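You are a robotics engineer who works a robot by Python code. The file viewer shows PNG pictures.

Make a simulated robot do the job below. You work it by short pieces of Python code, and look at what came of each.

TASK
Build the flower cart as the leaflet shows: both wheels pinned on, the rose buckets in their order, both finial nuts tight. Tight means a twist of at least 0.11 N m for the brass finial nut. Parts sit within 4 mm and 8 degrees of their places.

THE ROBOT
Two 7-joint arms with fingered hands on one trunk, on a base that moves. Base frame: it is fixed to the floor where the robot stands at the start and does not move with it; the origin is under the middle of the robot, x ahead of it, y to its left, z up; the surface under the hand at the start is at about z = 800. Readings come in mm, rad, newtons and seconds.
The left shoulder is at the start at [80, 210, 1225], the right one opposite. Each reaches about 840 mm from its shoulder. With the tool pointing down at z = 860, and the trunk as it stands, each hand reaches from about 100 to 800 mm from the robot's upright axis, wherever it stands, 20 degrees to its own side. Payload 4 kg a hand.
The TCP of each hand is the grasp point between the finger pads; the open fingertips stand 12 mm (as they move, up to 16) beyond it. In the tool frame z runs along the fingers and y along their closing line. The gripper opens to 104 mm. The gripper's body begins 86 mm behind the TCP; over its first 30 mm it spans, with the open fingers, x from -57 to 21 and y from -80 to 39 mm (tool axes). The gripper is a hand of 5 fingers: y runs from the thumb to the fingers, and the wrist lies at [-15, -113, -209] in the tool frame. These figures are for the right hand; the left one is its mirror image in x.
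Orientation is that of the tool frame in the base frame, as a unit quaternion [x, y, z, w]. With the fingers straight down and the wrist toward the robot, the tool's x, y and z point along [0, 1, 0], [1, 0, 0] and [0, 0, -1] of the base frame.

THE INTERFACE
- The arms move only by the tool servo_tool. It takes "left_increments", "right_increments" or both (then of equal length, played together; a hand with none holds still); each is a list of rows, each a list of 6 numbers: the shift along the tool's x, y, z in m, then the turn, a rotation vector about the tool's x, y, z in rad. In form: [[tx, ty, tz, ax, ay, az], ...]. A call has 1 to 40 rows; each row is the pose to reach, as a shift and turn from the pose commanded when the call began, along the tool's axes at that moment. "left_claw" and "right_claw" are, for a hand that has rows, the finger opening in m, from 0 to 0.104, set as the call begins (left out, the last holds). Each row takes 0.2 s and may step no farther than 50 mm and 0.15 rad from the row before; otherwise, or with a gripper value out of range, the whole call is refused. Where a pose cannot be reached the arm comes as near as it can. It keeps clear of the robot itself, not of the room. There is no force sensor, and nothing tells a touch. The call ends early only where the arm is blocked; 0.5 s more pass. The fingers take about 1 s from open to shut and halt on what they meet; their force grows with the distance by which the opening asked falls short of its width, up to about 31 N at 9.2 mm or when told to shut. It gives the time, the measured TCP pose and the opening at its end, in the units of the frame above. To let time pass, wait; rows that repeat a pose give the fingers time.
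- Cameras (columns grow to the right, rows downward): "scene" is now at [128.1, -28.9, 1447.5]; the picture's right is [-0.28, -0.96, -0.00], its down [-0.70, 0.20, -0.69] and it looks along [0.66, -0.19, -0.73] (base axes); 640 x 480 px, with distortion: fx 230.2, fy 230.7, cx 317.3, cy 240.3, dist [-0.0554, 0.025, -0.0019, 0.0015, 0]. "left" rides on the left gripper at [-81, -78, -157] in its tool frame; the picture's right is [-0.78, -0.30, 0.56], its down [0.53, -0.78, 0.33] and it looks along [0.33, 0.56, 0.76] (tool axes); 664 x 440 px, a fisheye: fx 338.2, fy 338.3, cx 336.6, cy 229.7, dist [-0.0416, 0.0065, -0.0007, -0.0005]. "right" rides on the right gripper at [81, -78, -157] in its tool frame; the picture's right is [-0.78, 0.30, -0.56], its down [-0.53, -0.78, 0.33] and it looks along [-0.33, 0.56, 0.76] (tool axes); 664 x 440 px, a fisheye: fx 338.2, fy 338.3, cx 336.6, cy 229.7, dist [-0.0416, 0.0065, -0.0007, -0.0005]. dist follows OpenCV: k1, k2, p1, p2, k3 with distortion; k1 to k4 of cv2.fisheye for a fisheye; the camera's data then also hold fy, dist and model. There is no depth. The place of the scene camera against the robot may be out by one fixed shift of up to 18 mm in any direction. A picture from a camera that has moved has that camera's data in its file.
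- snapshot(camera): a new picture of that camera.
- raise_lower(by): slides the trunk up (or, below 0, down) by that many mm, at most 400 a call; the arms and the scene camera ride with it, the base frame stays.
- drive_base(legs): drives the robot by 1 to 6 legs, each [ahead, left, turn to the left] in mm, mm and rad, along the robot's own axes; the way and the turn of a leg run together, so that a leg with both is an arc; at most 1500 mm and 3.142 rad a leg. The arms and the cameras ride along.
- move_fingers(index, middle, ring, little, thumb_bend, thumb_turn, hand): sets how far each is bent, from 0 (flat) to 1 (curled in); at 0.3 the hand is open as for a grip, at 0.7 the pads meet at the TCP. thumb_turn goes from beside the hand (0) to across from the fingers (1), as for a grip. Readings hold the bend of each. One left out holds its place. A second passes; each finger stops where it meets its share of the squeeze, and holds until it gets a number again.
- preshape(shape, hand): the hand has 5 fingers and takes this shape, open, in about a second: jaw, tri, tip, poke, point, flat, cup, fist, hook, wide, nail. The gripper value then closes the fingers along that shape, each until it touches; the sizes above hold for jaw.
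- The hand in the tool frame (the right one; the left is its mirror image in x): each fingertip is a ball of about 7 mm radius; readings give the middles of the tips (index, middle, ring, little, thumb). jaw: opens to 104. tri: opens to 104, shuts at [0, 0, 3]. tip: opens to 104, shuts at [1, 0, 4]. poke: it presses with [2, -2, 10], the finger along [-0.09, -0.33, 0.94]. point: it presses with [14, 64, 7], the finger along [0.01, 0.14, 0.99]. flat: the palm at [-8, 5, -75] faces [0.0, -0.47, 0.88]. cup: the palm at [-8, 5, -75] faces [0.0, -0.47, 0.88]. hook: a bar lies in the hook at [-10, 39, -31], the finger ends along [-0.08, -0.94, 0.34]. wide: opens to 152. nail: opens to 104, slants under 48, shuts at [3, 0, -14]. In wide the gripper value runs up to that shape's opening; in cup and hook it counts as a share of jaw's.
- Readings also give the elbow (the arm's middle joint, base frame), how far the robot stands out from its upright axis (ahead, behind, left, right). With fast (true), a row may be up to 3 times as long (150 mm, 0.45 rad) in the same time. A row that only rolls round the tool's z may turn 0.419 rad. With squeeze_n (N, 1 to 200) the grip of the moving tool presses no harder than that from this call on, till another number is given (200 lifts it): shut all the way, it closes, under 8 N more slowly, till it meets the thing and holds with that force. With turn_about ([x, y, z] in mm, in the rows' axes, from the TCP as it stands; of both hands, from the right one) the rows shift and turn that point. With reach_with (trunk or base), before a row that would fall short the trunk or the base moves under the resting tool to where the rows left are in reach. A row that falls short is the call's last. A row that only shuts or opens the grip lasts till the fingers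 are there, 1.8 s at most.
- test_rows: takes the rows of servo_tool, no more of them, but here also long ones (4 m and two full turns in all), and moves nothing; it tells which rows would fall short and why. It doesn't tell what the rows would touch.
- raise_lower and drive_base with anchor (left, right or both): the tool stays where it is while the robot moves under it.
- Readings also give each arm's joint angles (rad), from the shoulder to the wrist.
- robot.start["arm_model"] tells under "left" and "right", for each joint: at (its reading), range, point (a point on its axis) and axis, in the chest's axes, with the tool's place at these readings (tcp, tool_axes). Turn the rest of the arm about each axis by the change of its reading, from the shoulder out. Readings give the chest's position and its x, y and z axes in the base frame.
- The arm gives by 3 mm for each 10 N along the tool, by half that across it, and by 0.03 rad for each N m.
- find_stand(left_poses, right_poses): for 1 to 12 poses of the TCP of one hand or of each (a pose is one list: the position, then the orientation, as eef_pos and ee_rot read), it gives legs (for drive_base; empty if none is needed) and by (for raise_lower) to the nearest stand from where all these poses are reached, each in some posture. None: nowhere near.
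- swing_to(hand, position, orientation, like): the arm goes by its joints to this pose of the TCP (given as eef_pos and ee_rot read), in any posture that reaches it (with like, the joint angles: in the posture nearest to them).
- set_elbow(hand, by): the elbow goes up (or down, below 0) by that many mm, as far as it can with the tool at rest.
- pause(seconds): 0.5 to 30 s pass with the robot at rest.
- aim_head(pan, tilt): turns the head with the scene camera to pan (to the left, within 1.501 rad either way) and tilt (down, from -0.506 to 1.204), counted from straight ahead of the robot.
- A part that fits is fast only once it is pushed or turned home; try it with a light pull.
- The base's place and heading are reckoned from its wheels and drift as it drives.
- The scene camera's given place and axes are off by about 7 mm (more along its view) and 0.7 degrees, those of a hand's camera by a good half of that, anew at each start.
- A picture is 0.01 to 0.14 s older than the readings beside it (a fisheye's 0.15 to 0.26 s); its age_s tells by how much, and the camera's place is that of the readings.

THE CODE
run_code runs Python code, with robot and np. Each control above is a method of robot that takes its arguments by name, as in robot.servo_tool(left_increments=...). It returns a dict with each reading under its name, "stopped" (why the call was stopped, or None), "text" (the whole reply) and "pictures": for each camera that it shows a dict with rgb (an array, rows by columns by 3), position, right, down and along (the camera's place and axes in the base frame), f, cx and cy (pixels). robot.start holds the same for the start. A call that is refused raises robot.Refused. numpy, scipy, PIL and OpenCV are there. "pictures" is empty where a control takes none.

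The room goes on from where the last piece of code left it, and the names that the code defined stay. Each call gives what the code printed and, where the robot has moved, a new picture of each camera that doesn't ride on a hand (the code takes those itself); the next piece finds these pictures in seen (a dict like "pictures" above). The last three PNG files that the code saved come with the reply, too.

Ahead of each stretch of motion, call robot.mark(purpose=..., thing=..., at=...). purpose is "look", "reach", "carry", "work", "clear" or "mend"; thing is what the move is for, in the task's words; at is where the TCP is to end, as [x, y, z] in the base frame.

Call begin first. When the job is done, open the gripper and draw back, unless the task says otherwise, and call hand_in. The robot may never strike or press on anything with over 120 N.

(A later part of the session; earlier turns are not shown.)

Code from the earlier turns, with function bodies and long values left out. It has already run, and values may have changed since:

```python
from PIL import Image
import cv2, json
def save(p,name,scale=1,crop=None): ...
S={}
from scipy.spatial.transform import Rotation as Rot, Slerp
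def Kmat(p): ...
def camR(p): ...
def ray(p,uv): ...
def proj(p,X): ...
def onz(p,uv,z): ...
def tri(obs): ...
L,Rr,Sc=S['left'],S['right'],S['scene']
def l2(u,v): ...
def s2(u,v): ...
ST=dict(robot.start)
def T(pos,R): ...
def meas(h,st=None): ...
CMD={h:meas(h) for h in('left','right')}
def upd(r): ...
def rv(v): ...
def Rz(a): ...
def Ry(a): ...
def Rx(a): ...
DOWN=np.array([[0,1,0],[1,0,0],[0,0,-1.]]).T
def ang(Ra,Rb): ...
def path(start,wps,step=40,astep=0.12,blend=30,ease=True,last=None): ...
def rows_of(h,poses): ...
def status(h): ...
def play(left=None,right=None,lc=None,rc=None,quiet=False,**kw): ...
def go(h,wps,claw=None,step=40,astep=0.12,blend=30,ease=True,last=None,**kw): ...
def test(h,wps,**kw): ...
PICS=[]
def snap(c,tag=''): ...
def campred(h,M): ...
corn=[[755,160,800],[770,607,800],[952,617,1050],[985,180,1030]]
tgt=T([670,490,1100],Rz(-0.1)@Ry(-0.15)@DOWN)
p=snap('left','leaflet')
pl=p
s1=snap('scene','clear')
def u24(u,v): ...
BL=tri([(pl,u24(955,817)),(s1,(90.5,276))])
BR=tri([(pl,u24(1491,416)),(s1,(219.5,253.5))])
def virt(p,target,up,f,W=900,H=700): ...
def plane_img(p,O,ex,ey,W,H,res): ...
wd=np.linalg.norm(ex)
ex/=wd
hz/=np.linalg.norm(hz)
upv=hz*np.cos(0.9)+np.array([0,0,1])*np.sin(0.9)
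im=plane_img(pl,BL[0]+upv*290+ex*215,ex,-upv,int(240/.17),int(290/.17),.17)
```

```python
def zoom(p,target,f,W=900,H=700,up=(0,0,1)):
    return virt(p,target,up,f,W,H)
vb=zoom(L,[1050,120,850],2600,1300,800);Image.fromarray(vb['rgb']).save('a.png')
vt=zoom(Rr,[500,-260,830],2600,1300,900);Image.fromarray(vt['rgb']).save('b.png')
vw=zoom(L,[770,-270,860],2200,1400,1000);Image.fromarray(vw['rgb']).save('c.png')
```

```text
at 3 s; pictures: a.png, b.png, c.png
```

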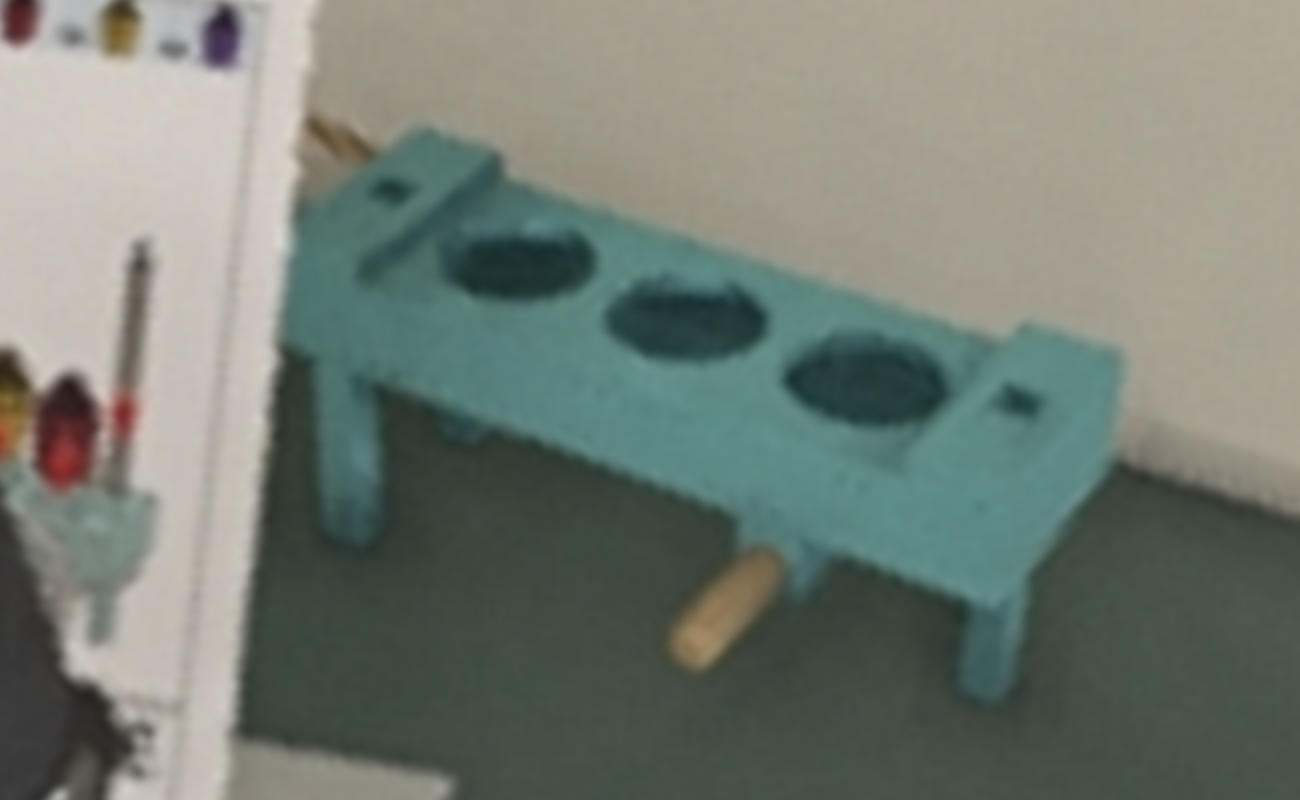

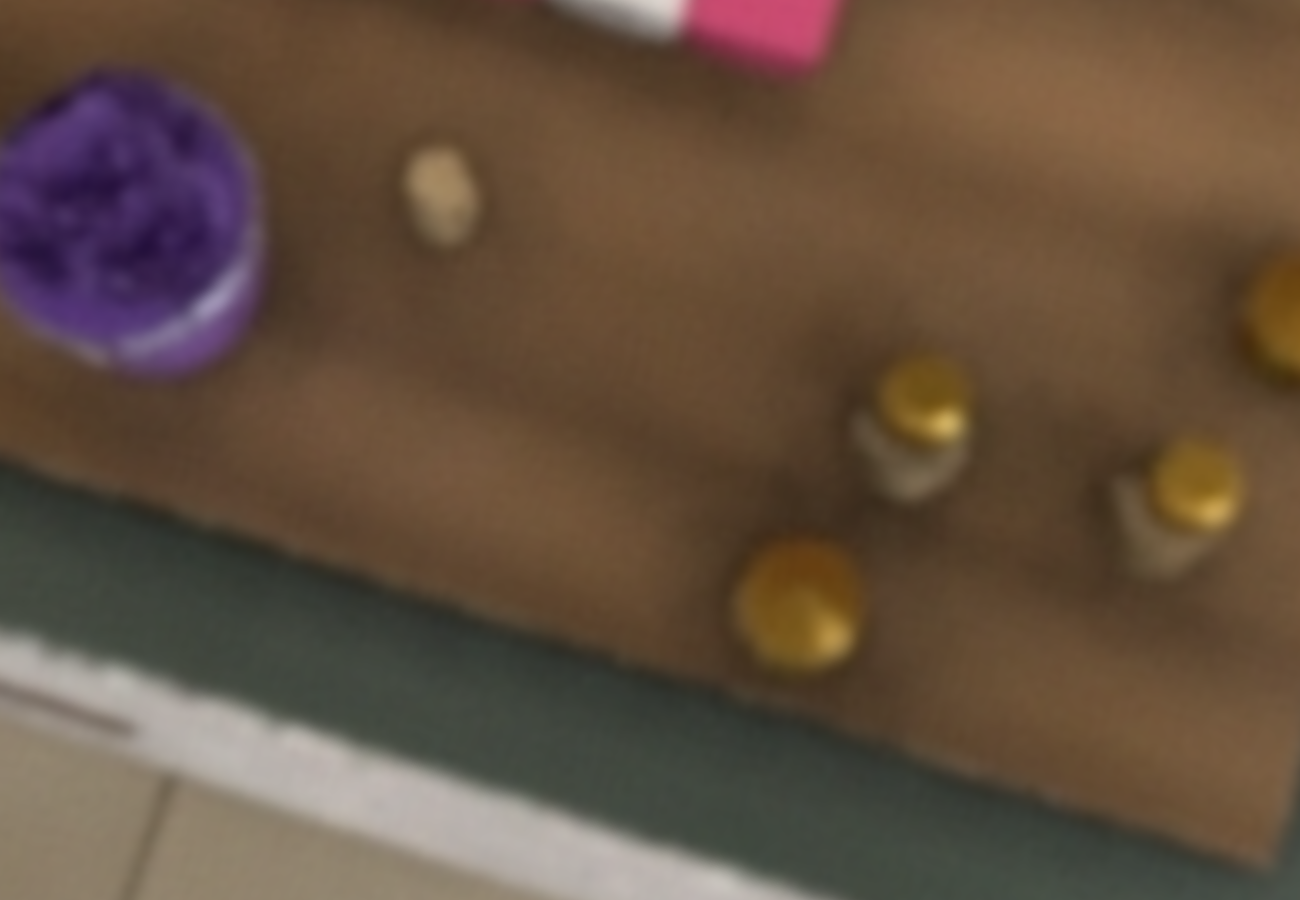

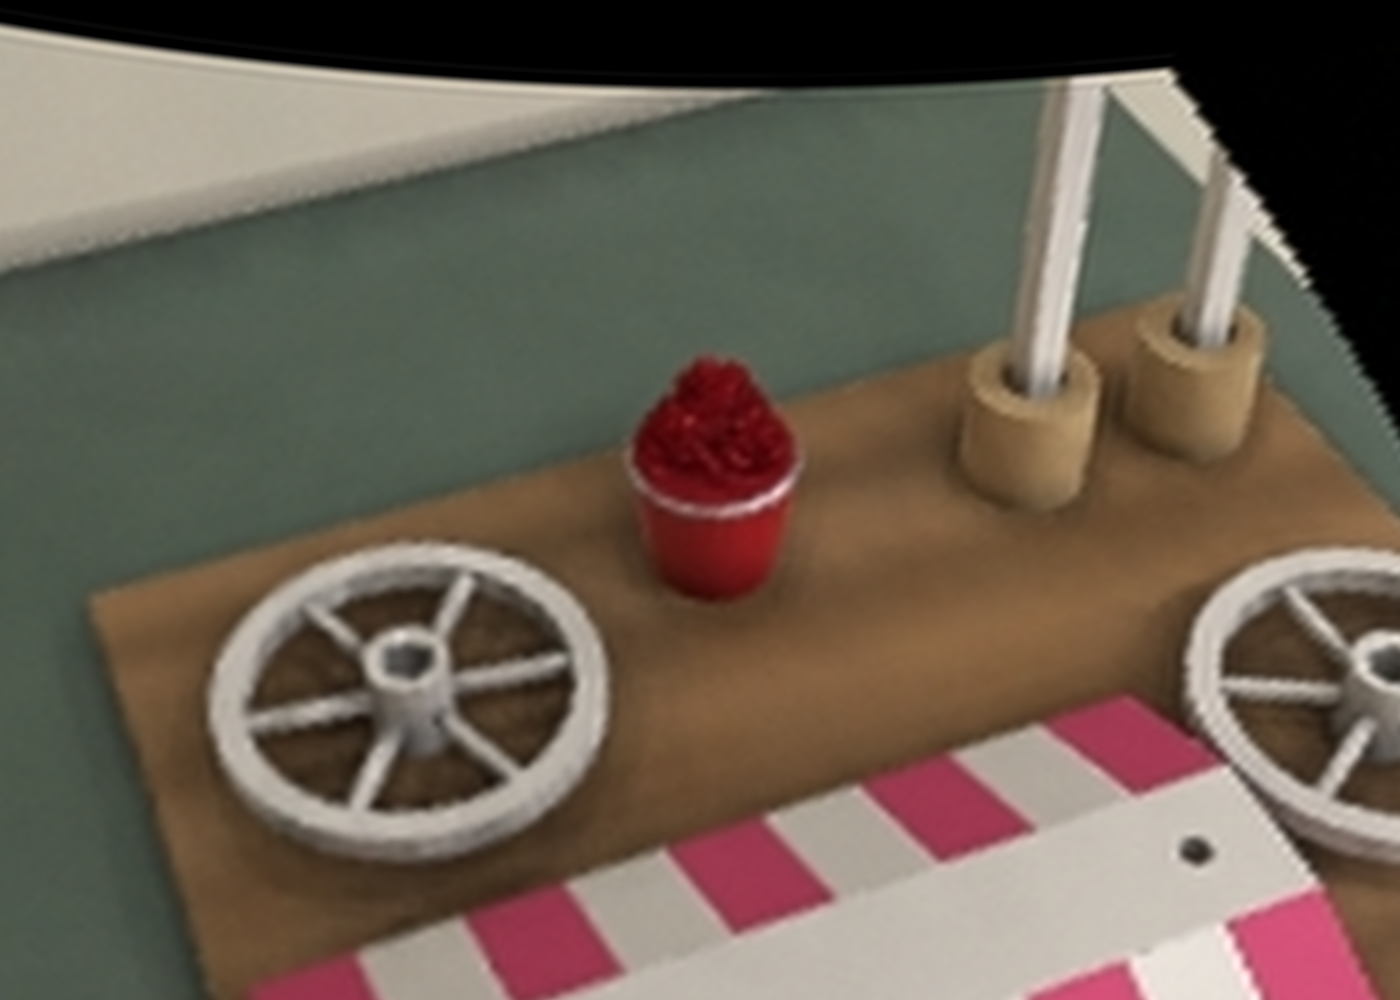

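```python
from scipy.optimize import least_squares
def back(v,p,uv):  # virtual pixel -> raw pixel of p
    d=(uv[0]-v['cx'])*v['right']+(uv[1]-v['cy'])*v['down']+v['f']*v['along']
    return proj(p,p['position']+d)
def grid(im,step=100):
    im=im.copy()
    for x in range(0,im.shape[1],step):
        cv2.line(im,(x,0),(x,8),(255,255,0),1);cv2.putText(im,str(x),(x+2,20),0,.4,(255,255,0),1)
    for y in range(0,im.shape[0],step):
        cv2.line(im,(0,y),(8,y),(255,255,0),1);cv2.putText(im,str(y),(10,y+4),0,.4,(255,255,0),1)
    return im
def show(im,name): Image.fromarray(im).save(name)
vL=zoom(L,[660,-190,830],1300,1500,1100);show(vL['rgb'],'a.png')
vR=zoom(Rr,[660,-230,830],1300,1500,1100);show(vR['rgb'],'b.png')
vS=zoom(s1,[760,-100,830],1600,1500,1000);show(vS['rgb'],'c.png')
```

```text
at 3 s; pictures: a.png, b.png, c.png
```

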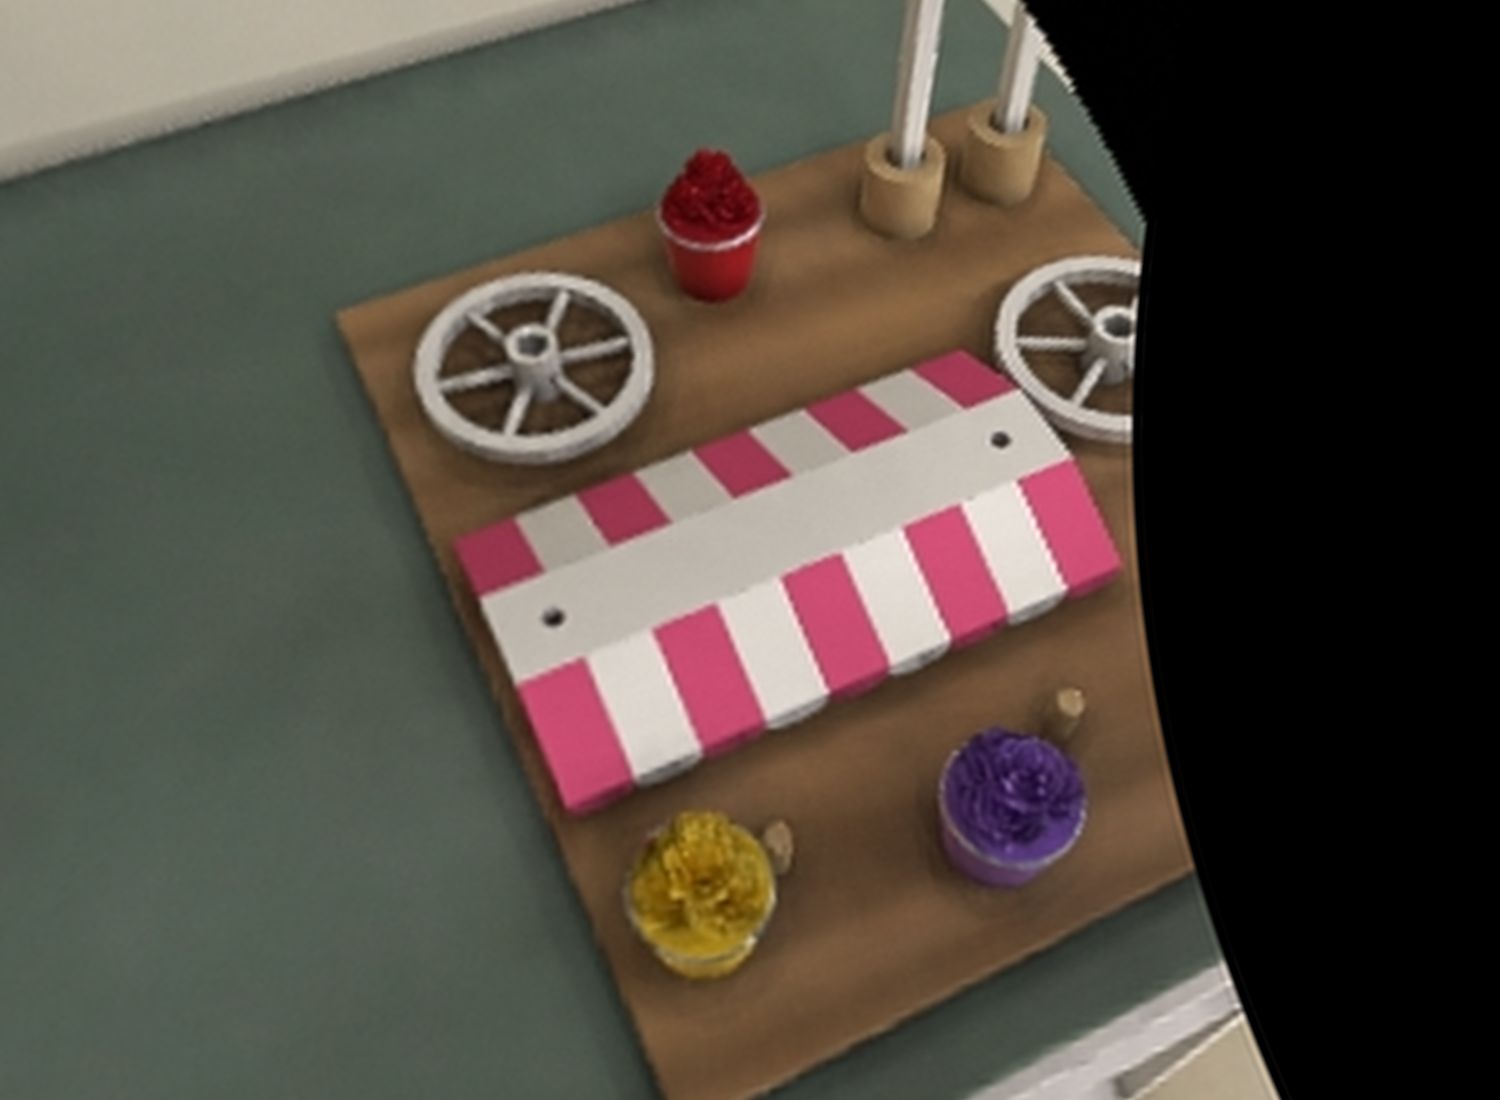

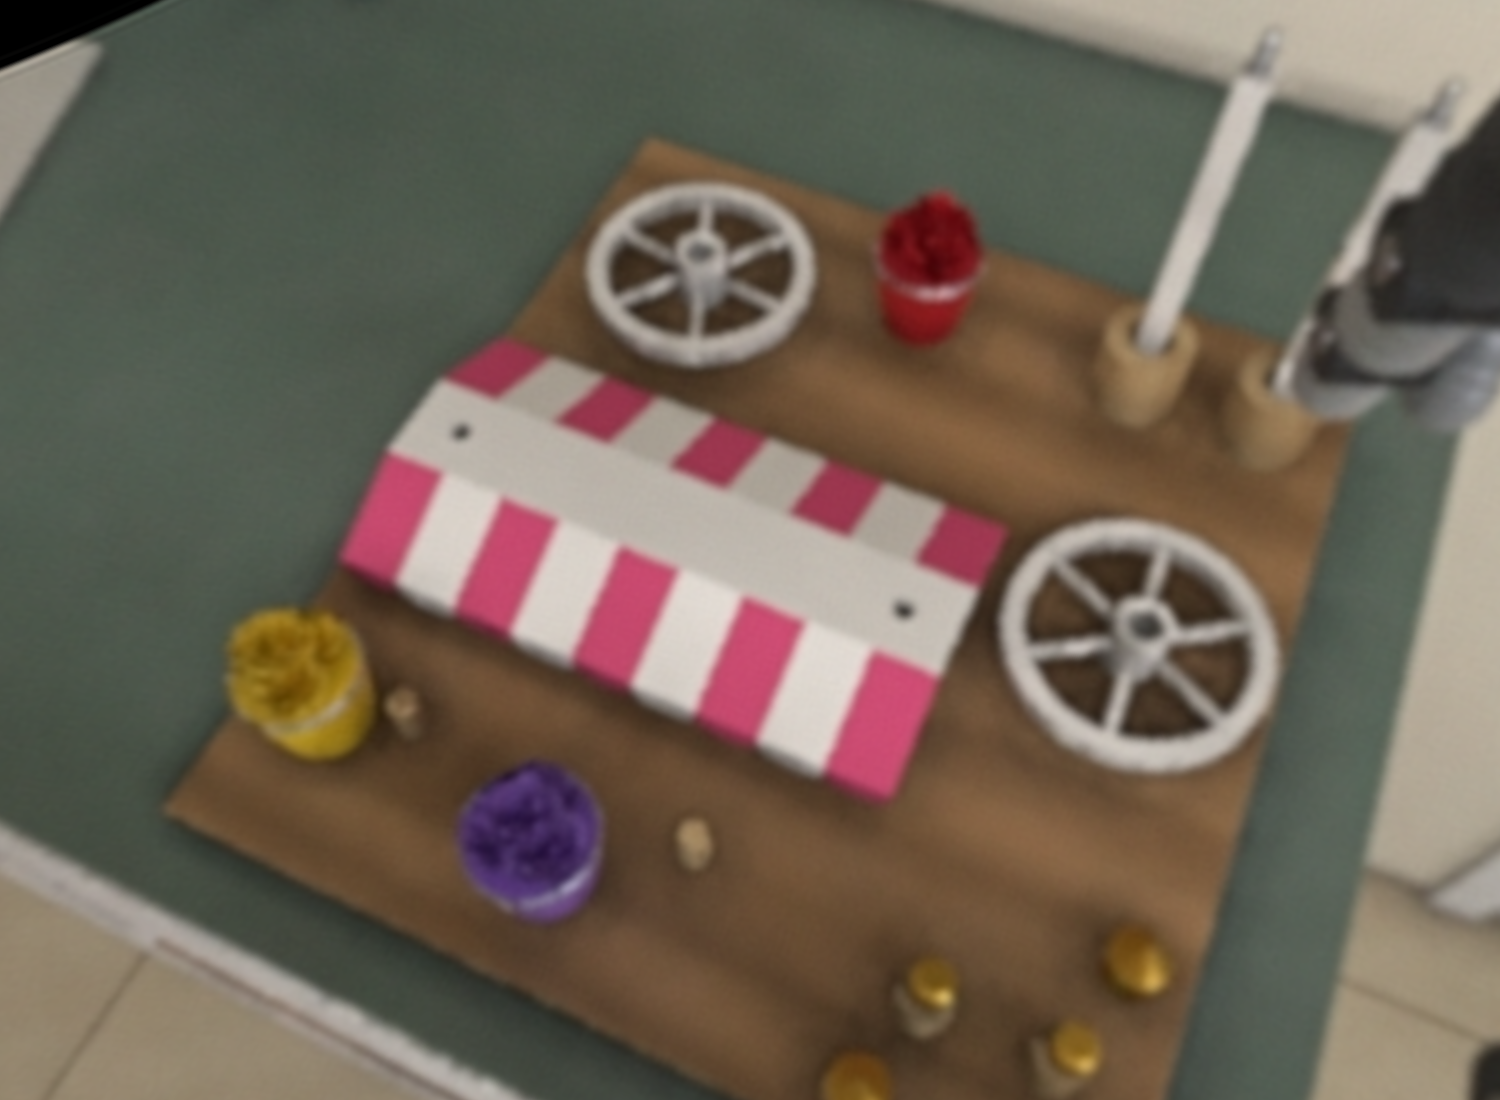

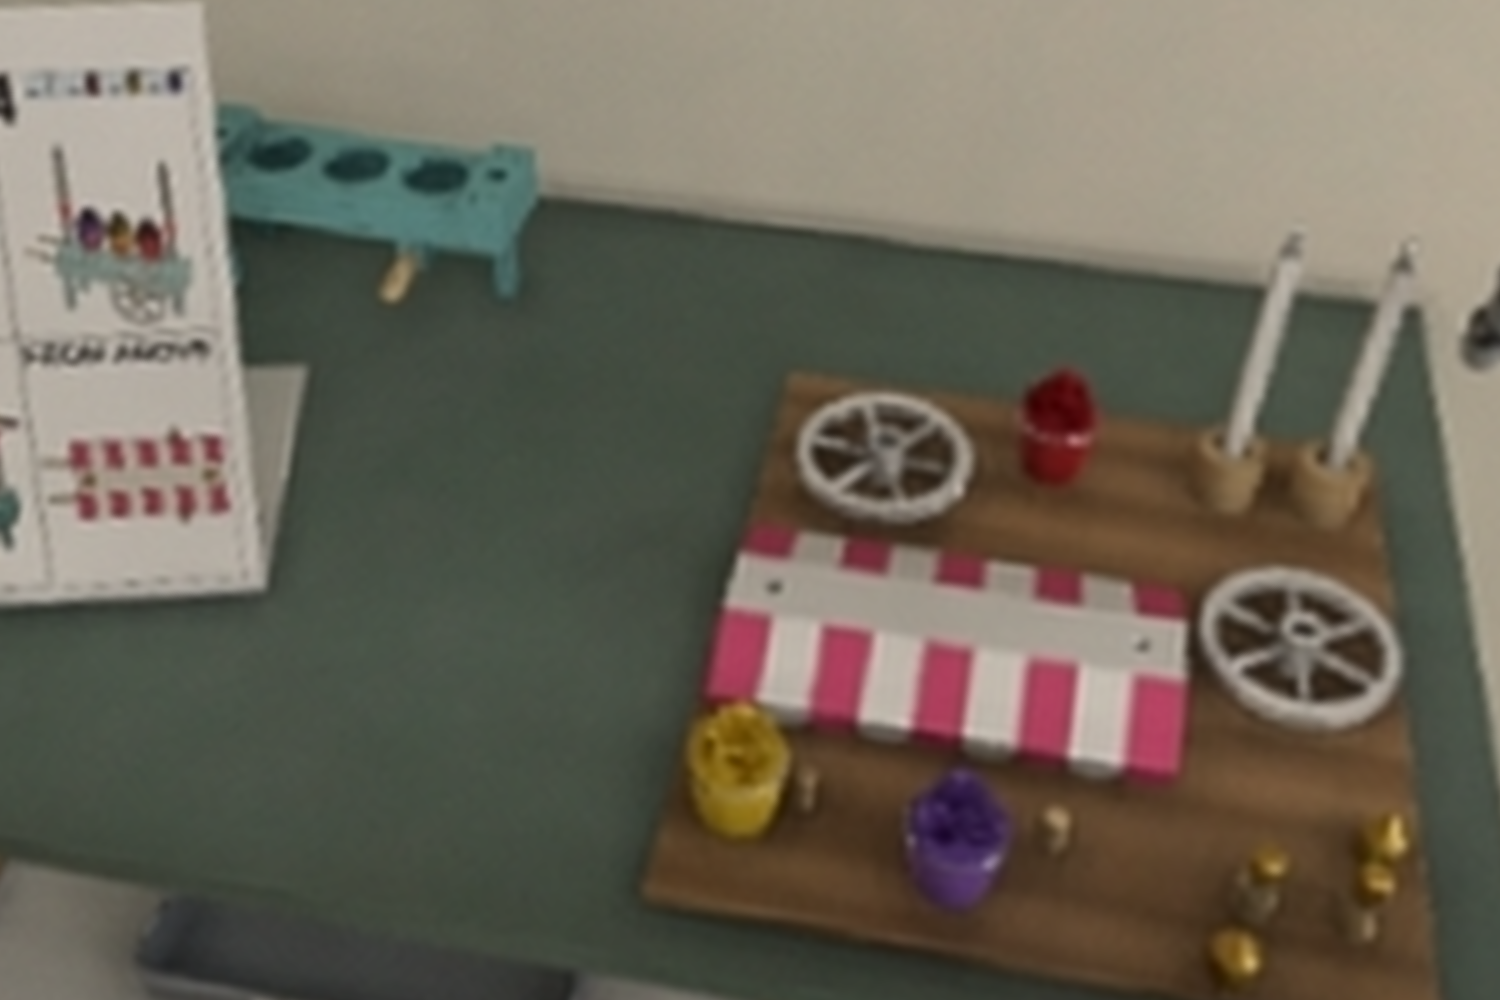

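```python
OBS=[]  # (pic id, name, raw uv, sigma)
def add(p,v,d,sig=0.4):
    for k,uv in d.items():
        OBS.append((p['id'],k,np.array(back(v,p,uv) if v is not None else uv,float),sig))
add(L,vL,dict(N0=(519,684),N1=(586,658),N2=(653,631),N3=(717,604),N4=(781,578),N5=(843,553),N6=(904,529),N7=(962,505),N8=(1018,482),N9=(1072,459),F0=(481,597),F9=(1019,390),G0=(454,543),G9=(962,350),E0=(566,803),E9=(1119,565),h1=(553,616),h2=(1000,440),hub1=(532,344),hub2=(1117,325),tBL=(337,313),peg2=(1070,701),hold1=(906,160),hold2=(1009,122)))
add(Rr,vR,dict(N0=(387,455),N1=(442,475),N2=(500,497),N3=(559,520),N4=(619,546),N5=(679,571),N6=(742,597),N7=(805,623),N8=(870,651),N9=(938,677),F0=(443,378),F9=(977,587),G0=(503,338),G9=(1009,529),E0=(341,556),E9=(889,799),h1=(461,432),h2=(903,609),hub1=(701,251),hub2=(1147,625),tBL=(648,138),tFL=(164,808),peg2=(694,833),post1=(1272,35),post2=(1452,85),pin1=(932,982),pin2=(1074,1048),nut1=(1137,962),nut2=(857,1085),standR=(102,44),hold1=(1152,338)),.5)
add(s1,vS,dict(N0=(722,609),N1=(769,616),N2=(820,624),N3=(871,631),N4=(923,641),N5=(973,648),N6=(1026,657),N7=(1079,665),N8=(1132,675),N9=(1188,683),F0=(738,552),F9=(1188,618),G0=(755,524),G9=(1184,590),E0=(708,695),E9=(1180,772),h1=(773,586),h2=(1143,644),hub1=(886,440),hub2=(1303,628),tBL=(789,372),tFL=(642,890),peg2=(1057,820),post1=(1297,232),post2=(1410,242),pin1=(1270,862),pin2=(1376,882),nut1=(1386,835),nut2=(1235,957),
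  sockF=(497,175),b3=(436,176),b2=(357,165),b1=(279,154),axN=(393,292),footF=(506,297),lfBR=(266,589),lfTR=(201,3),standR=(308,366),hold1=(1232,447),hold2=(1333,462)))
add(L,vb,dict(sockF=(1017,402),b3=(865,380),b2=(686,318),b1=(517,262),axN=(690,650),footF=(985,700)))
def s4(u,v): return (30+(u+.5)/4-.5,150+(v+.5)/4-.5)
add(L,None,dict(tFL=l2(1076,587),lfBR=l2(725,480),lfTR=l2(469,182),lfTL=l2(212,475),standR=l2(667,318)),.6)
add(Rr,None,dict(lfBR=l2(165,82),tFR=l2(433,741),tabFR=l2(453,812)),.7)
add(s1,None,dict(lfBL=s4(244,503),lfTL=s4(75,133),tFR=s4(1447,575),tabFR=s4(1510,615),n5=s4(203,359),n2=s4(283,174),n3=s4(422,157),n6=s4(344,338)),.5)
add(pl,None,dict(lfBL=u24(955,817),lfBR=u24(1491,416),n5=u24(846,661),n2=u24(839,345),n3=u24(1006,215),n6=u24(1001,552)),.6)
CAL={c:np.zeros(6) for c in('left','right','scene')}
STAND={0:np.zeros(3)}
for p in PICS: p.setdefault('stand',0)
def cor(p,cal=None,stand=None,dp=None):
    cal=CAL[p['cam']] if cal is None else cal
    R=camR(p);q={k:v for k,v in p.items()}
    pos=np.array(p['position'],float)+R@cal[:3];R=R@rv(cal[3:])
    if dp is not None: pos=pos+dp[:3];R=rv(dp[3:])@R
    if stand is not None:
        Z=Rz(stand[2]);pos=Z@pos+np.r_[stand[:2],0];R=Z@R
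    q['position']=pos;q['right'],q['down'],q['along']=R.T
    return q
def ba(obs,zfix={},verbose=True):
    names=sorted({o[1] for o in obs});names=[n for n in names if sum(o[1]==n for o in obs)>1 or n in zfix]
    obs=[o for o in obs if o[1] in names];ids=sorted({o[0] for o in obs})
    X0=[]
    for n in names:
        oo=[(cor(PICS[o[0]]),o[2]) for o in obs if o[1]==n]
        X0.append(tri(oo)[0] if len(oo)>1 else onz(*oo[0],zfix[n][0]))
    cams=['left','right','scene']
    x0=np.r_[np.concatenate([CAL[c] for c in cams]),np.zeros(6*len(ids)),np.ravel(X0)]
    by={i:[o for o in obs if o[0]==i] for i in ids}
    def res(x,det=False):
        cal={c:x[6*i:6*i+6] for i,c in enumerate(cams)};dp=x[18:18+6*len(ids)].reshape(-1,6);X=x[18+6*len(ids):].reshape(-1,3)
        r=[];D=[]
        for j,i in enumerate(ids):
            q=cor(PICS[i],cal[PICS[i]['cam']],dp=dp[j]);oo=by[i]
            e=np.atleast_2d(proj(q,X[[names.index(o[1]) for o in oo]]))-np.array([o[2] for o in oo])
            r.append((e/np.array([o[3] for o in oo])[:,None]).ravel());D+=[(i,o[1],ee.round(1)) for o,ee in zip(oo,e)]
            r.append(dp[j]/np.array([.5,.5,.5,.0015,.0015,.0015]))
        for c in cams: r.append(cal[c]/(np.array([9,9,11,.008,.008,.008]) if c=='scene' else np.array([2.5,2.5,3,.005,.005,.005])))
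        for n,(z,s) in zfix.items():
            if n in names: r.append([(X[names.index(n),2]-z)/s])
        if det: return cal,dict(zip(names,X)),D
        return np.concatenate(r)
    s=least_squares(res,x0,loss='soft_l1',f_scale=2,x_scale='jac')
    cal,X,D=res(s.x,True)
    if verbose:
        print('cost',s.cost,len(obs));print({c:v.round(4) for c,v in cal.items()});print([d for d in D if np.abs(d[2]).max()>1])
    return cal,X
cal,X=ba(OBS)
CAL.update(cal)
TH=-0.323
def uv_(P,th=None):
    return Rz(-(TH if th is None else th))@np.array(P,float)
for k,v in X.items(): print(k,v.round(1),uv_(v).round(1))
```

```text
cost 37.04572776506932 123
{'left': array([-2.046, -0.698,  5.62 , -0.002,  0.   , -0.01 ]), 'right': array([ 0.553,  2.551, -2.008,  0.   , -0.008, -0.004]), 'scene': array([ 2.747,  1.292, 15.45 ,  0.007,  0.003, -0.008])}
[(2, 'lfBR', array([-1.7,  0.7]))]
E0 [636.8 -72.4 824.1] [626.8 133.5 824.1]
E9 [ 565.6 -287.5  822.8] [627.6 -93.1 822.8]
F0 [711.8 -97.  842.5] [705.7 133.9 842.5]
F9 [ 640.5 -311.8  843. ] [706.4 -92.4 843. ]
G0 [ 750.5 -109.3  822.8] [746.4 134.5 822.8]
G9 [ 679.4 -325.9  823.5] [747.7 -93.4 823.5]
N0 [674.1 -84.9 842.4] [666.1 133.5 842.4]
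N1 [ 666.3 -108.1  842.7] [666.2 109.  842.7]
N2 [ 658.5 -132.3  842.7] [666.5  83.6 842.7]
N3 [ 651.2 -156.3  842.5] [667.1  58.5 842.5]
N4 [ 643.  -180.6  842.2] [667.1  32.9 842.2]
N5 [ 634.7 -204.2  843.2] [666.7   7.8 843.2]
N6 [ 626.5 -228.3  843.2] [666.5 -17.6 843.2]
N7 [ 618.6 -251.9  843.6] [666.5 -42.5 843.6]
N8 [ 611.  -275.7  842.8] [666.9 -67.6 842.8]
N9 [ 604.  -300.1  842. ] [668.  -92.8 842. ]
axN [935.9  90.4 858.4] [858.8 382.8 858.4]
b1 [1049.8  161.9  888.1] [944.1 486.8 888.1]
b2 [1034.8  112.6  886.4] [945.6 435.3 886.4]
b3 [1014.3   62.7  887.8] [941.9 381.4 887.8]
footF [997.5  24.9 804.7] [938.  340.2 804.7]
h1 [ 687.4 -110.7  842.4] [687.  113.2 842.4]
h2 [ 628.7 -286.1  843.2] [687.  -71.7 843.2]
hold1 [ 762.2 -377.2  845.4] [ 842.5 -115.8  845.4]
hold2 [ 743.7 -426.9  848.5] [ 840.7 -168.8  848.5]
hub1 [ 798.6 -188.8  836. ] [817.2  74.5 836. ]
hub2 [ 637.3 -374.1  835.5] [ 723.  -152.5  835.5]
lfBL [755.5 574.1 810.2] [534.2 784.2 810.2]
lfBR [745.3 156.2 806.7] [657.2 384.7 806.7]
lfTL [ 911.4  571.3 1067.1] [ 682.9  831.1 1067.1]
lfTR [ 891.3  149.7 1067.5] [ 797.7  424.8 1067.5]
n2 [ 883.3  453.5 1028.9] [ 693.6  710.4 1028.9]
n3 [ 879.2  353.  1030.1] [ 721.6  613.8 1030.1]
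n5 [819.5 557.5 915.9] [600.2 788.8 915.9]
n6 [817.7 456.8 914.8] [630.4 692.7 914.8]
nut1 [ 517.4 -368.4  830.7] [ 607.6 -185.1  830.7]
nut2 [ 471.7 -284.   820.2] [ 537.4 -119.6  820.2]
peg2 [ 541.3 -222.9  832. ] [584.  -39.6 832. ]
pin1 [ 499.  -302.6  848.3] [ 569.2 -128.5  848.3]
pin2 [ 485.6 -345.4  846.2] [ 570.2 -173.4  846.2]
post1 [ 764.5 -378.1  987.5] [ 844.9 -115.9  987.5]
post2 [ 750.  -430.9  986. ] [ 848.  -170.5  986. ]
sockF [1035.1   25.8  873.1] [973.4 353.  873.1]
standR [933.6 148.3 806.7] [838.2 437.  806.7]
tBL [ 892.5 -148.1  811.9] [893.4 142.9 811.9]
tFL [535.1 -33.5 811.9] [518.1 138.  811.9]
tFR [ 429.5 -364.1  809.2] [ 522.8 -208.9  809.2]
tabFR [ 389.6 -398.4  798.9] [ 495.9 -254.2  798.9]
at 3 s; pictures: none, as the robot has not moved
```

```python
cL,cR,cS=cor(L),cor(Rr),cor(s1)
print('base front',tri([(cL,l2(1190,790)),(cS,(322,417))]))
for uv in [(322,417),(275,433),(372,450),(255,475),(381,479)]:
    print([onz(cS,uv,z).round(0) for z in (200,300,400)])
U=Rz(TH)  # table axes in base
def W(u,v,z): return U@np.array([u,v,z],float)
def bk(uv): return back(vb,L,uv)
for z in (800,803):
    print(z,'footF',uv_(onz(cL,bk((990,703)),z)),'footL',uv_(onz(cL,bk((358,548)),z)),'footL2',uv_(onz(cL,bk((465,443)),z)))
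for z in (870,880,890,900):
    a=onz(cL,bk((1017,402)),z);b=onz(cL,bk((392,189)),z);print(z,uv_(a),uv_(b),np.linalg.norm(a-b))
show(zoom(s1,[300,0,300],500,900,700)['rgb'],'a.png')
```

```text
base front (array([ 245.523, -103.924,  178.26 ]), [array([-2.3,  2. ]), array([ 1.8, -1.1])])
[array([242., -94., 200.]), array([233., -89., 300.]), array([225., -84., 400.])]
[array([243., 112., 200.]), array([234., 100., 300.]), array([226.,  89., 400.])]
[array([  83., -257.,  200.]), array([  87., -239.,  300.]), array([  91., -221.,  400.])]
[array([141., 205., 200.]), array([140., 186., 300.]), array([140., 166., 400.])]
[array([  -1., -254.,  200.]), array([  10., -236.,  300.]), array([  22., -218.,  400.])]
800 footF [944.594 340.613 800.   ] footL [913.043 522.151 800.   ] footL2 [972.139 525.867 800.   ]
803 footF [941.238 339.324 803.   ] footL [909.901 519.635 803.   ] footL2 [968.597 523.326 803.   ]
870 [979.554 355.036 870.   ] [987.331 559.41  870.   ] 204.52123124815884
880 [965.338 349.551 880.   ] [972.907 548.456 880.   ] 199.04823574067987
890 [951.122 344.066 890.   ] [958.483 537.501 890.   ] 193.57524023320087
900 [936.906 338.581 900.   ] [944.059 526.547 900.   ] 188.10224472572207
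at 3 s; pictures: a.png
```

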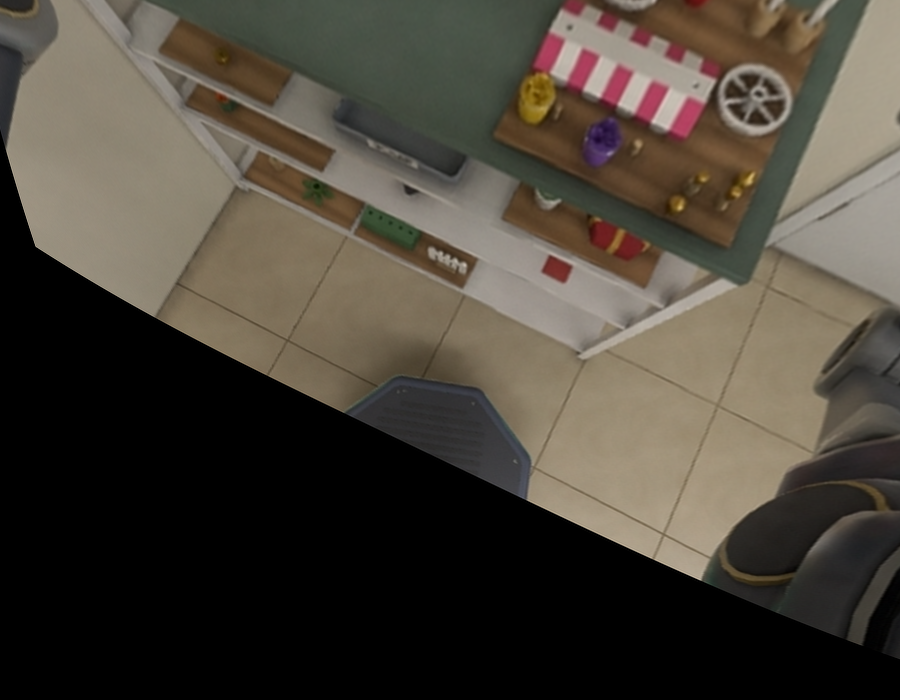

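```python
print('legs',[uv_(onz(cS,s4(*q),0)).round(0) for q in [(1335,887),(548,848)]])
for k,uv in dict(farR=(1125,355),farRin=(1030,325),nearR=(995,512),nearRin=(905,465),farL=(425,125),farLin=(500,153),nearLin=(358,272)).items(): print(k,uv_(onz(cL,bk(uv),901)).round(1))
def onu(p,uv,u):
    d=uv_(ray(p,uv));o=uv_(p['position']);return o+d*(u-o[0])/d[0]
def onv(p,uv,v):
    d=uv_(ray(p,uv));o=uv_(p['position']);return o+d*(v-o[1])/d[1]
print('side bottom',onu(cL,bk((985,603)),903),onu(cL,bk((380,380)),905),'deck',onu(cL,bk((600,372)),904),'axle base',onu(cL,bk((765,570)),902))
print('tip',onv(cL,bk((690,650)),383))
AM=robot.start['arm_model']
def fk(h,q,full=False):
    a=AM[h];M=np.eye(4);pts=[];axs=[]
    for i in range(7):
        p=np.array(a['point'][i]);w=np.array(a['axis'][i]);w=w/np.linalg.norm(w)
        pts.append(M[:3,:3]@p+M[:3,3]);axs.append(M[:3,:3]@w)
        R=rv(w*(q[i]-a['at'][i]));M=M@T(p-R@p,R)
    R0=np.array(a['tool_axes']).T;u,s,vt=np.linalg.svd(R0)
    E=M@T(a['tcp'],u@vt)
    return (E,np.array(pts),np.array(axs)) if full else E
def chest(u,v,dl,z=1224.4): return T(W(u,v,z),Rz(TH+dl))
def ik(h,M,C,q0=None,margin=0.05,iters=150):
    Mc=np.linalg.inv(C)@M;rg=np.array(AM[h]['range']);lo,hi=rg[:,0]+margin,rg[:,1]-margin
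    q=np.clip(np.array(AM[h]['at'] if q0 is None else q0,float),lo,hi);mid=(lo+hi)/2;hw=(hi-lo)/2
    for it in range(iters):
        E,P,A=fk(h,q,True)
        e=np.r_[(Mc[:3,3]-E[:3,3])/300,Rot.from_matrix(Mc[:3,:3]@E[:3,:3].T).as_rotvec()]
        J=np.r_[np.cross(A,E[:3,3]-P).T/300,A.T]
        Wt=np.ones(7)
        for _ in range(2):
            Jw=J*Wt;Ji=Jw.T@np.linalg.inv(Jw@Jw.T+1e-3*np.eye(6));dq=Ji@e
            if it<iters-25: dq+=Wt*((np.eye(7)-Ji@Jw)@(-0.15*((q-mid)/hw)**5))
            blk=((q<=lo+1e-6)&(dq<0))|((q>=hi-1e-6)&(dq>0))
            if not blk.any():break
            Wt=Wt*(~blk)
        n=np.abs(dq).max();q=np.clip(q+dq*min(1,0.25/max(n,1e-9)),lo,hi)
        if n<2e-4 and np.abs(e).max()<1e-3:break
    E,P,A=fk(h,q,True)
    err=(np.linalg.norm(Mc[:3,3]-E[:3,3]),ang(Mc[:3,:3],E[:3,:3]))
    Pw=P@C[:3,:3].T+C[:3,3]
    return q,err,Pw
def ori(yaw=0,lean=0,pitch=0):
    """tool down; yaw about vertical (0: fingers on the +u side), lean: wrist toward the tool's -x side when >0; pitch>0: fingers forward"""
    return U@Rz(np.radians(yaw))@DOWN@Rx(np.radians(-pitch))@Ry(np.radians(lean))
def P_(u,v,z,yaw=0,lean=0,pitch=0): return T(W(u,v,z),ori(yaw,lean,pitch))
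def rep(name,h,M,C,q0=None):
    q,e,Pw=ik(h,M,C,q0,iters=80)
    print(f'{name:12s}{h[0]} err {e[0]:.0f} {e[1]:.2f} q',q.round(2),'elb',uv_(Pw[3]).round(0),'wr',uv_(Pw[5]).round(0));return q
print(uv_(ori(0,35)[:,2]),uv_(ori(0,0,20)[:,2]))
C=chest(195,150,-0.05,1190)
rep('body','left',P_(939,455,878,0,35),C)
rep('body20','left',P_(939,455,878,0,30,10),C)
rep('wheel1','right',P_(817,74,833),C)
rep('wheel2','right',P_(723,-152,833),C)
rep('post2','right',P_(845,-170,1020),C)
rep('post2','right',P_(845,-170,950,30),C)
rep('pinR','right',P_(570,-173,846),C)
rep('pinL','left',P_(570,-128,846,-60),C)
rep('setdown','left',P_(690,262,878,-90,35),C)
rep('awn','right',P_(730,262,1060,90),C)
rep('buck','right',P_(780,262,900,90),C)
```

```text
legs [array([ 500., -245.,    0.]), array([488., 896.,   0.])]
farR [968.3 324.  901. ]
farRin [968.9 349.6 901. ]
nearR [892.2 323.9 901. ]
nearRin [898.1 349.2 901. ]
farL [977.7 539.2 901. ]
farLin [975.  511.9 901. ]
nearLin [902.4 507.3 901. ]
side bottom [903.    328.404 866.11 ] [905.    504.371 867.467] deck [904.    435.27  893.989] axle base [902.    386.349 853.433]
tip [859.31  383.    859.206]
[ 0.     0.574 -0.819] [ 0.342  0.    -0.94 ]
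body        l err 0 0.00 q [ 0.01  1.02  0.08  0.62 -0.65 -0.98 -0.05] elb [ 528.  345. 1017.] wr [ 825.  347. 1058.]
body20      l err 0 0.00 q [ 0.    0.88  0.14  0.83 -0.6  -0.86 -0.04] elb [500. 344. 984.] wr [ 794.  363. 1044.]
wheel1      r err 0 0.00 q [ 0.11  0.81 -0.83  1.15  0.21 -1.2   0.62] elb [ 465. -111.  975.] wr [ 704.   59. 1042.]
wheel2      r err 0 0.00 q [ 0.79  0.48 -0.74  1.58  0.36 -1.29 -0.03] elb [ 336. -165.  918.] wr [ 610. -167. 1042.]
post2       r err 0 0.00 q [ 0.59  1.24 -0.78  1.12  0.76 -1.41  0.14] elb [ 477. -240. 1080.] wr [ 732. -185. 1229.]
post2       r err 0 0.00 q [ 0.58  1.16 -0.72  0.89  1.04 -1.32 -0.59] elb [ 471. -232. 1058.] wr [ 754. -240. 1159.]
pinR        r err 0 0.00 q [ 0.94 -0.   -0.42  2.08  0.33 -1.52 -0.49] elb [245. -52. 890.] wr [ 457. -188. 1055.]
pinL        l err 0 0.00 q [-0.88  0.68 -0.11  1.21  0.08 -1.24 -0.  ] elb [387. 220. 944.] wr [ 526.  -22. 1055.]
setdown     l err 0 0.00 q [ 0.09  0.23  0.03  1.85  0.68 -1.53 -1.68] elb [331. 358. 893.] wr [ 582.  375. 1058.]
awn         r err 0 0.00 q [-0.13  1.47 -0.92  0.83  1.47 -1.48 -0.74] elb [ 559.  -54. 1148.] wr [ 745.  149. 1269.]
buck        r err 0 0.00 q [-0.29  1.27 -0.72  0.41  1.27 -1.29 -1.15] elb [ 539.   -8. 1089.] wr [ 795.  149. 1109.]
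at 3 s; pictures: none, as the robot has not moved
```

```python
B0=T([ST['robot x, y, heading'][0],ST['robot x, y, heading'][1],0],Rz(ST['robot x, y, heading'][2]))
B1=T(W(200,150,0),Rz(TH-0.04))
pre=P_(790,290,1040,0,40)
pre0=B0@np.linalg.inv(B1)@pre
D=np.linalg.inv(B0)@B1;th=np.arctan2(D[1,0],D[0,0])
def Vm(t): return np.array([[np.sin(t)/t,-(1-np.cos(t))/t],[(1-np.cos(t))/t,np.sin(t)/t]])
leg=np.linalg.solve(Vm(th),D[:2,3]);print(leg,th,uv_(pre0[:3,3]))
for f in (.25,.5,.75,1):
    Bt=B0@T(np.r_[Vm(th*f)@leg*f,0],Rz(th*f));print(uv_((Bt@np.linalg.inv(B0)@pre0)[:3,3]).round(0),uv_((Bt@np.linalg.inv(B0)@CMD['right'])[:3,3]).round(0))
print(test('left',[pre0]))
print(rep('pre','left',pre0,T(ST['chest position'],np.eye(3)),ST['left_joint angles']))
```

```text
[218.972 120.899] -0.3700000000000001 [ 501.376  343.47  1040.   ]
[ 575.  340. 1040.] [ 594. -177. 1095.]
[ 648.  330. 1040.] [ 619. -187. 1095.]
[ 720.  313. 1040.] [ 644. -198. 1095.]
[ 790.  290. 1040.] [ 667. -213. 1095.]
every row is in reach
left fingertips at the last pose, as now bent (base frame): [[642.0, 168.0, 1035.0], [642.0, 182.0, 1045.0], [642.0, 192.0, 1059.0], [639.0, 192.0, 1083.0], [524.0, 167.0, 1040.0]]
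pre         l err 0 0.00 q [-0.7   0.88  0.47  1.4  -1.1  -1.51 -0.26] elb [ 211.  135. 1022.] wr [ 440.  188. 1210.]
[-0.705  0.881  0.466  1.403 -1.098 -1.515 -0.261]
at 3 s; pictures: scene
```

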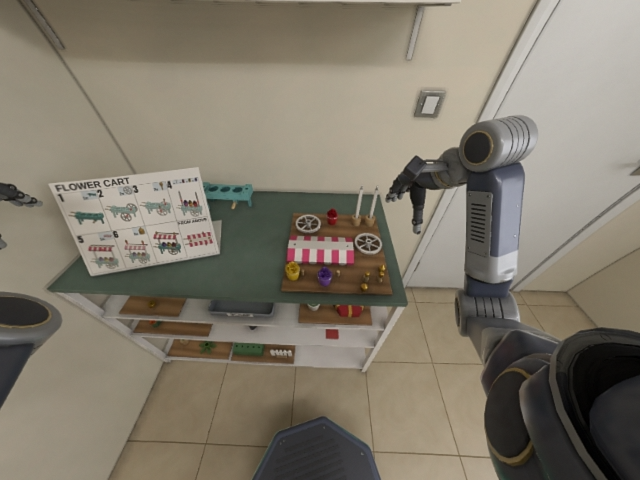

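```python
robot.mark(purpose='reach',thing='cart body',at=list(pre[:3,3].round()))
go('left',pre0,step=48,astep=.14)
upd(robot.preshape(shape='tri',hand='left'));print(ST['left_fingertips'],ST['left_bend'],ST['left_grip_width'])
def base(): 
    b=ST['robot x, y, heading'];return T([b[0],b[1],0],Rz(b[2]))
r=upd(robot.drive_base(legs=[[float(leg[0]),float(leg[1]),float(th)]]));print(r['text'])
for h in CMD: CMD[h]=meas(h)
print(uv_(base()[:3,3]))
upd(robot.aim_head(pan=0.0,tilt=0.95))
_snap=snap
def snap(c,tag=''):
    p=_snap(c,tag);p['stand']=1;return p
l1=snap('left','pre body');r1=snap('right','pre');s2_=snap('scene','stand')
save(l1,'l.png',2);save(r1,'r.png',2)
```

```text
left pos [ 583.4  167.  1040.3] err [-1.1  0.4  0.3] rot err [-0.004 -0.    -0.   ] grip 103.8 q [-0.335, 0.831, -0.112, 1.422, -0.752, -1.745, -0.103]
[[-7.7, 57.5, 2.2], [8.8, 59.0, 4.0], [25.8, -8.3, -51.5], [35.7, -8.7, -55.5], [-0.2, -59.0, 1.8]] [0.31, 0.3, 0.93, 0.92, 0.3, 0.97] 102.1
t: 9.0
left_eef_pos: [839.0, 26.2, 1041.1]
left_ee_rot: [0.761, 0.552, 0.277, -0.2]
left_grip_width: 102.1
left_shape: tri
left_bend: [0.31, 0.3, 0.95, 0.96, 0.3, 0.97]
left_fingertips: [[-7.7, 57.5, 2.2], [8.8, 59.0, 4.0], [25.0, -7.2, -56.5], [36.3, -9.6, -60.6], [0.4, -59.4, 2.0]]
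left_joint angles: [-0.335, 0.829, -0.112, 1.424, -0.754, -1.745, -0.103]
left_elbow: [544.2, 114.7, 1011.0]
right_eef_pos: [566.0, -412.1, 1094.7]
right_ee_rot: [0.823, 0.568, 0.0, -0.001]
right_grip_width: 103.5
right_shape: jaw
right_bend: [0.3, 0.3, 0.3, 0.3, 0.3, 0.97]
right_fingertips: [[5.8, 57.4, 3.4], [-10.1, 58.7, 4.1], [-28.2, 58.1, 0.0], [-43.5, 57.3, -18.6], [0.3, -59.3, 2.0]]
right_joint angles: [0.815, 0.958, -0.433, 1.838, 0.675, -1.979, 0.075]
right_elbow: [317.0, -367.4, 1035.8]
trunk travel left (down, up): [-600.0, 240.0]
robot x, y, heading: [233.7, 73.8, -0.366]
stands out: [661.0, 270.0, 291.0, 453.0]
chest position: [237.0, 75.9, 1224.9]
chest axes: [[0.9347, -0.3554, -0.0027], [0.3554, 0.9347, 0.001], [0.0022, -0.0019, 1.0]]
head pan, tilt: [-0.283, 0.812]
[198.19  144.163   0.   ]
at 10 s; pictures: scene, l.png, r.png
```

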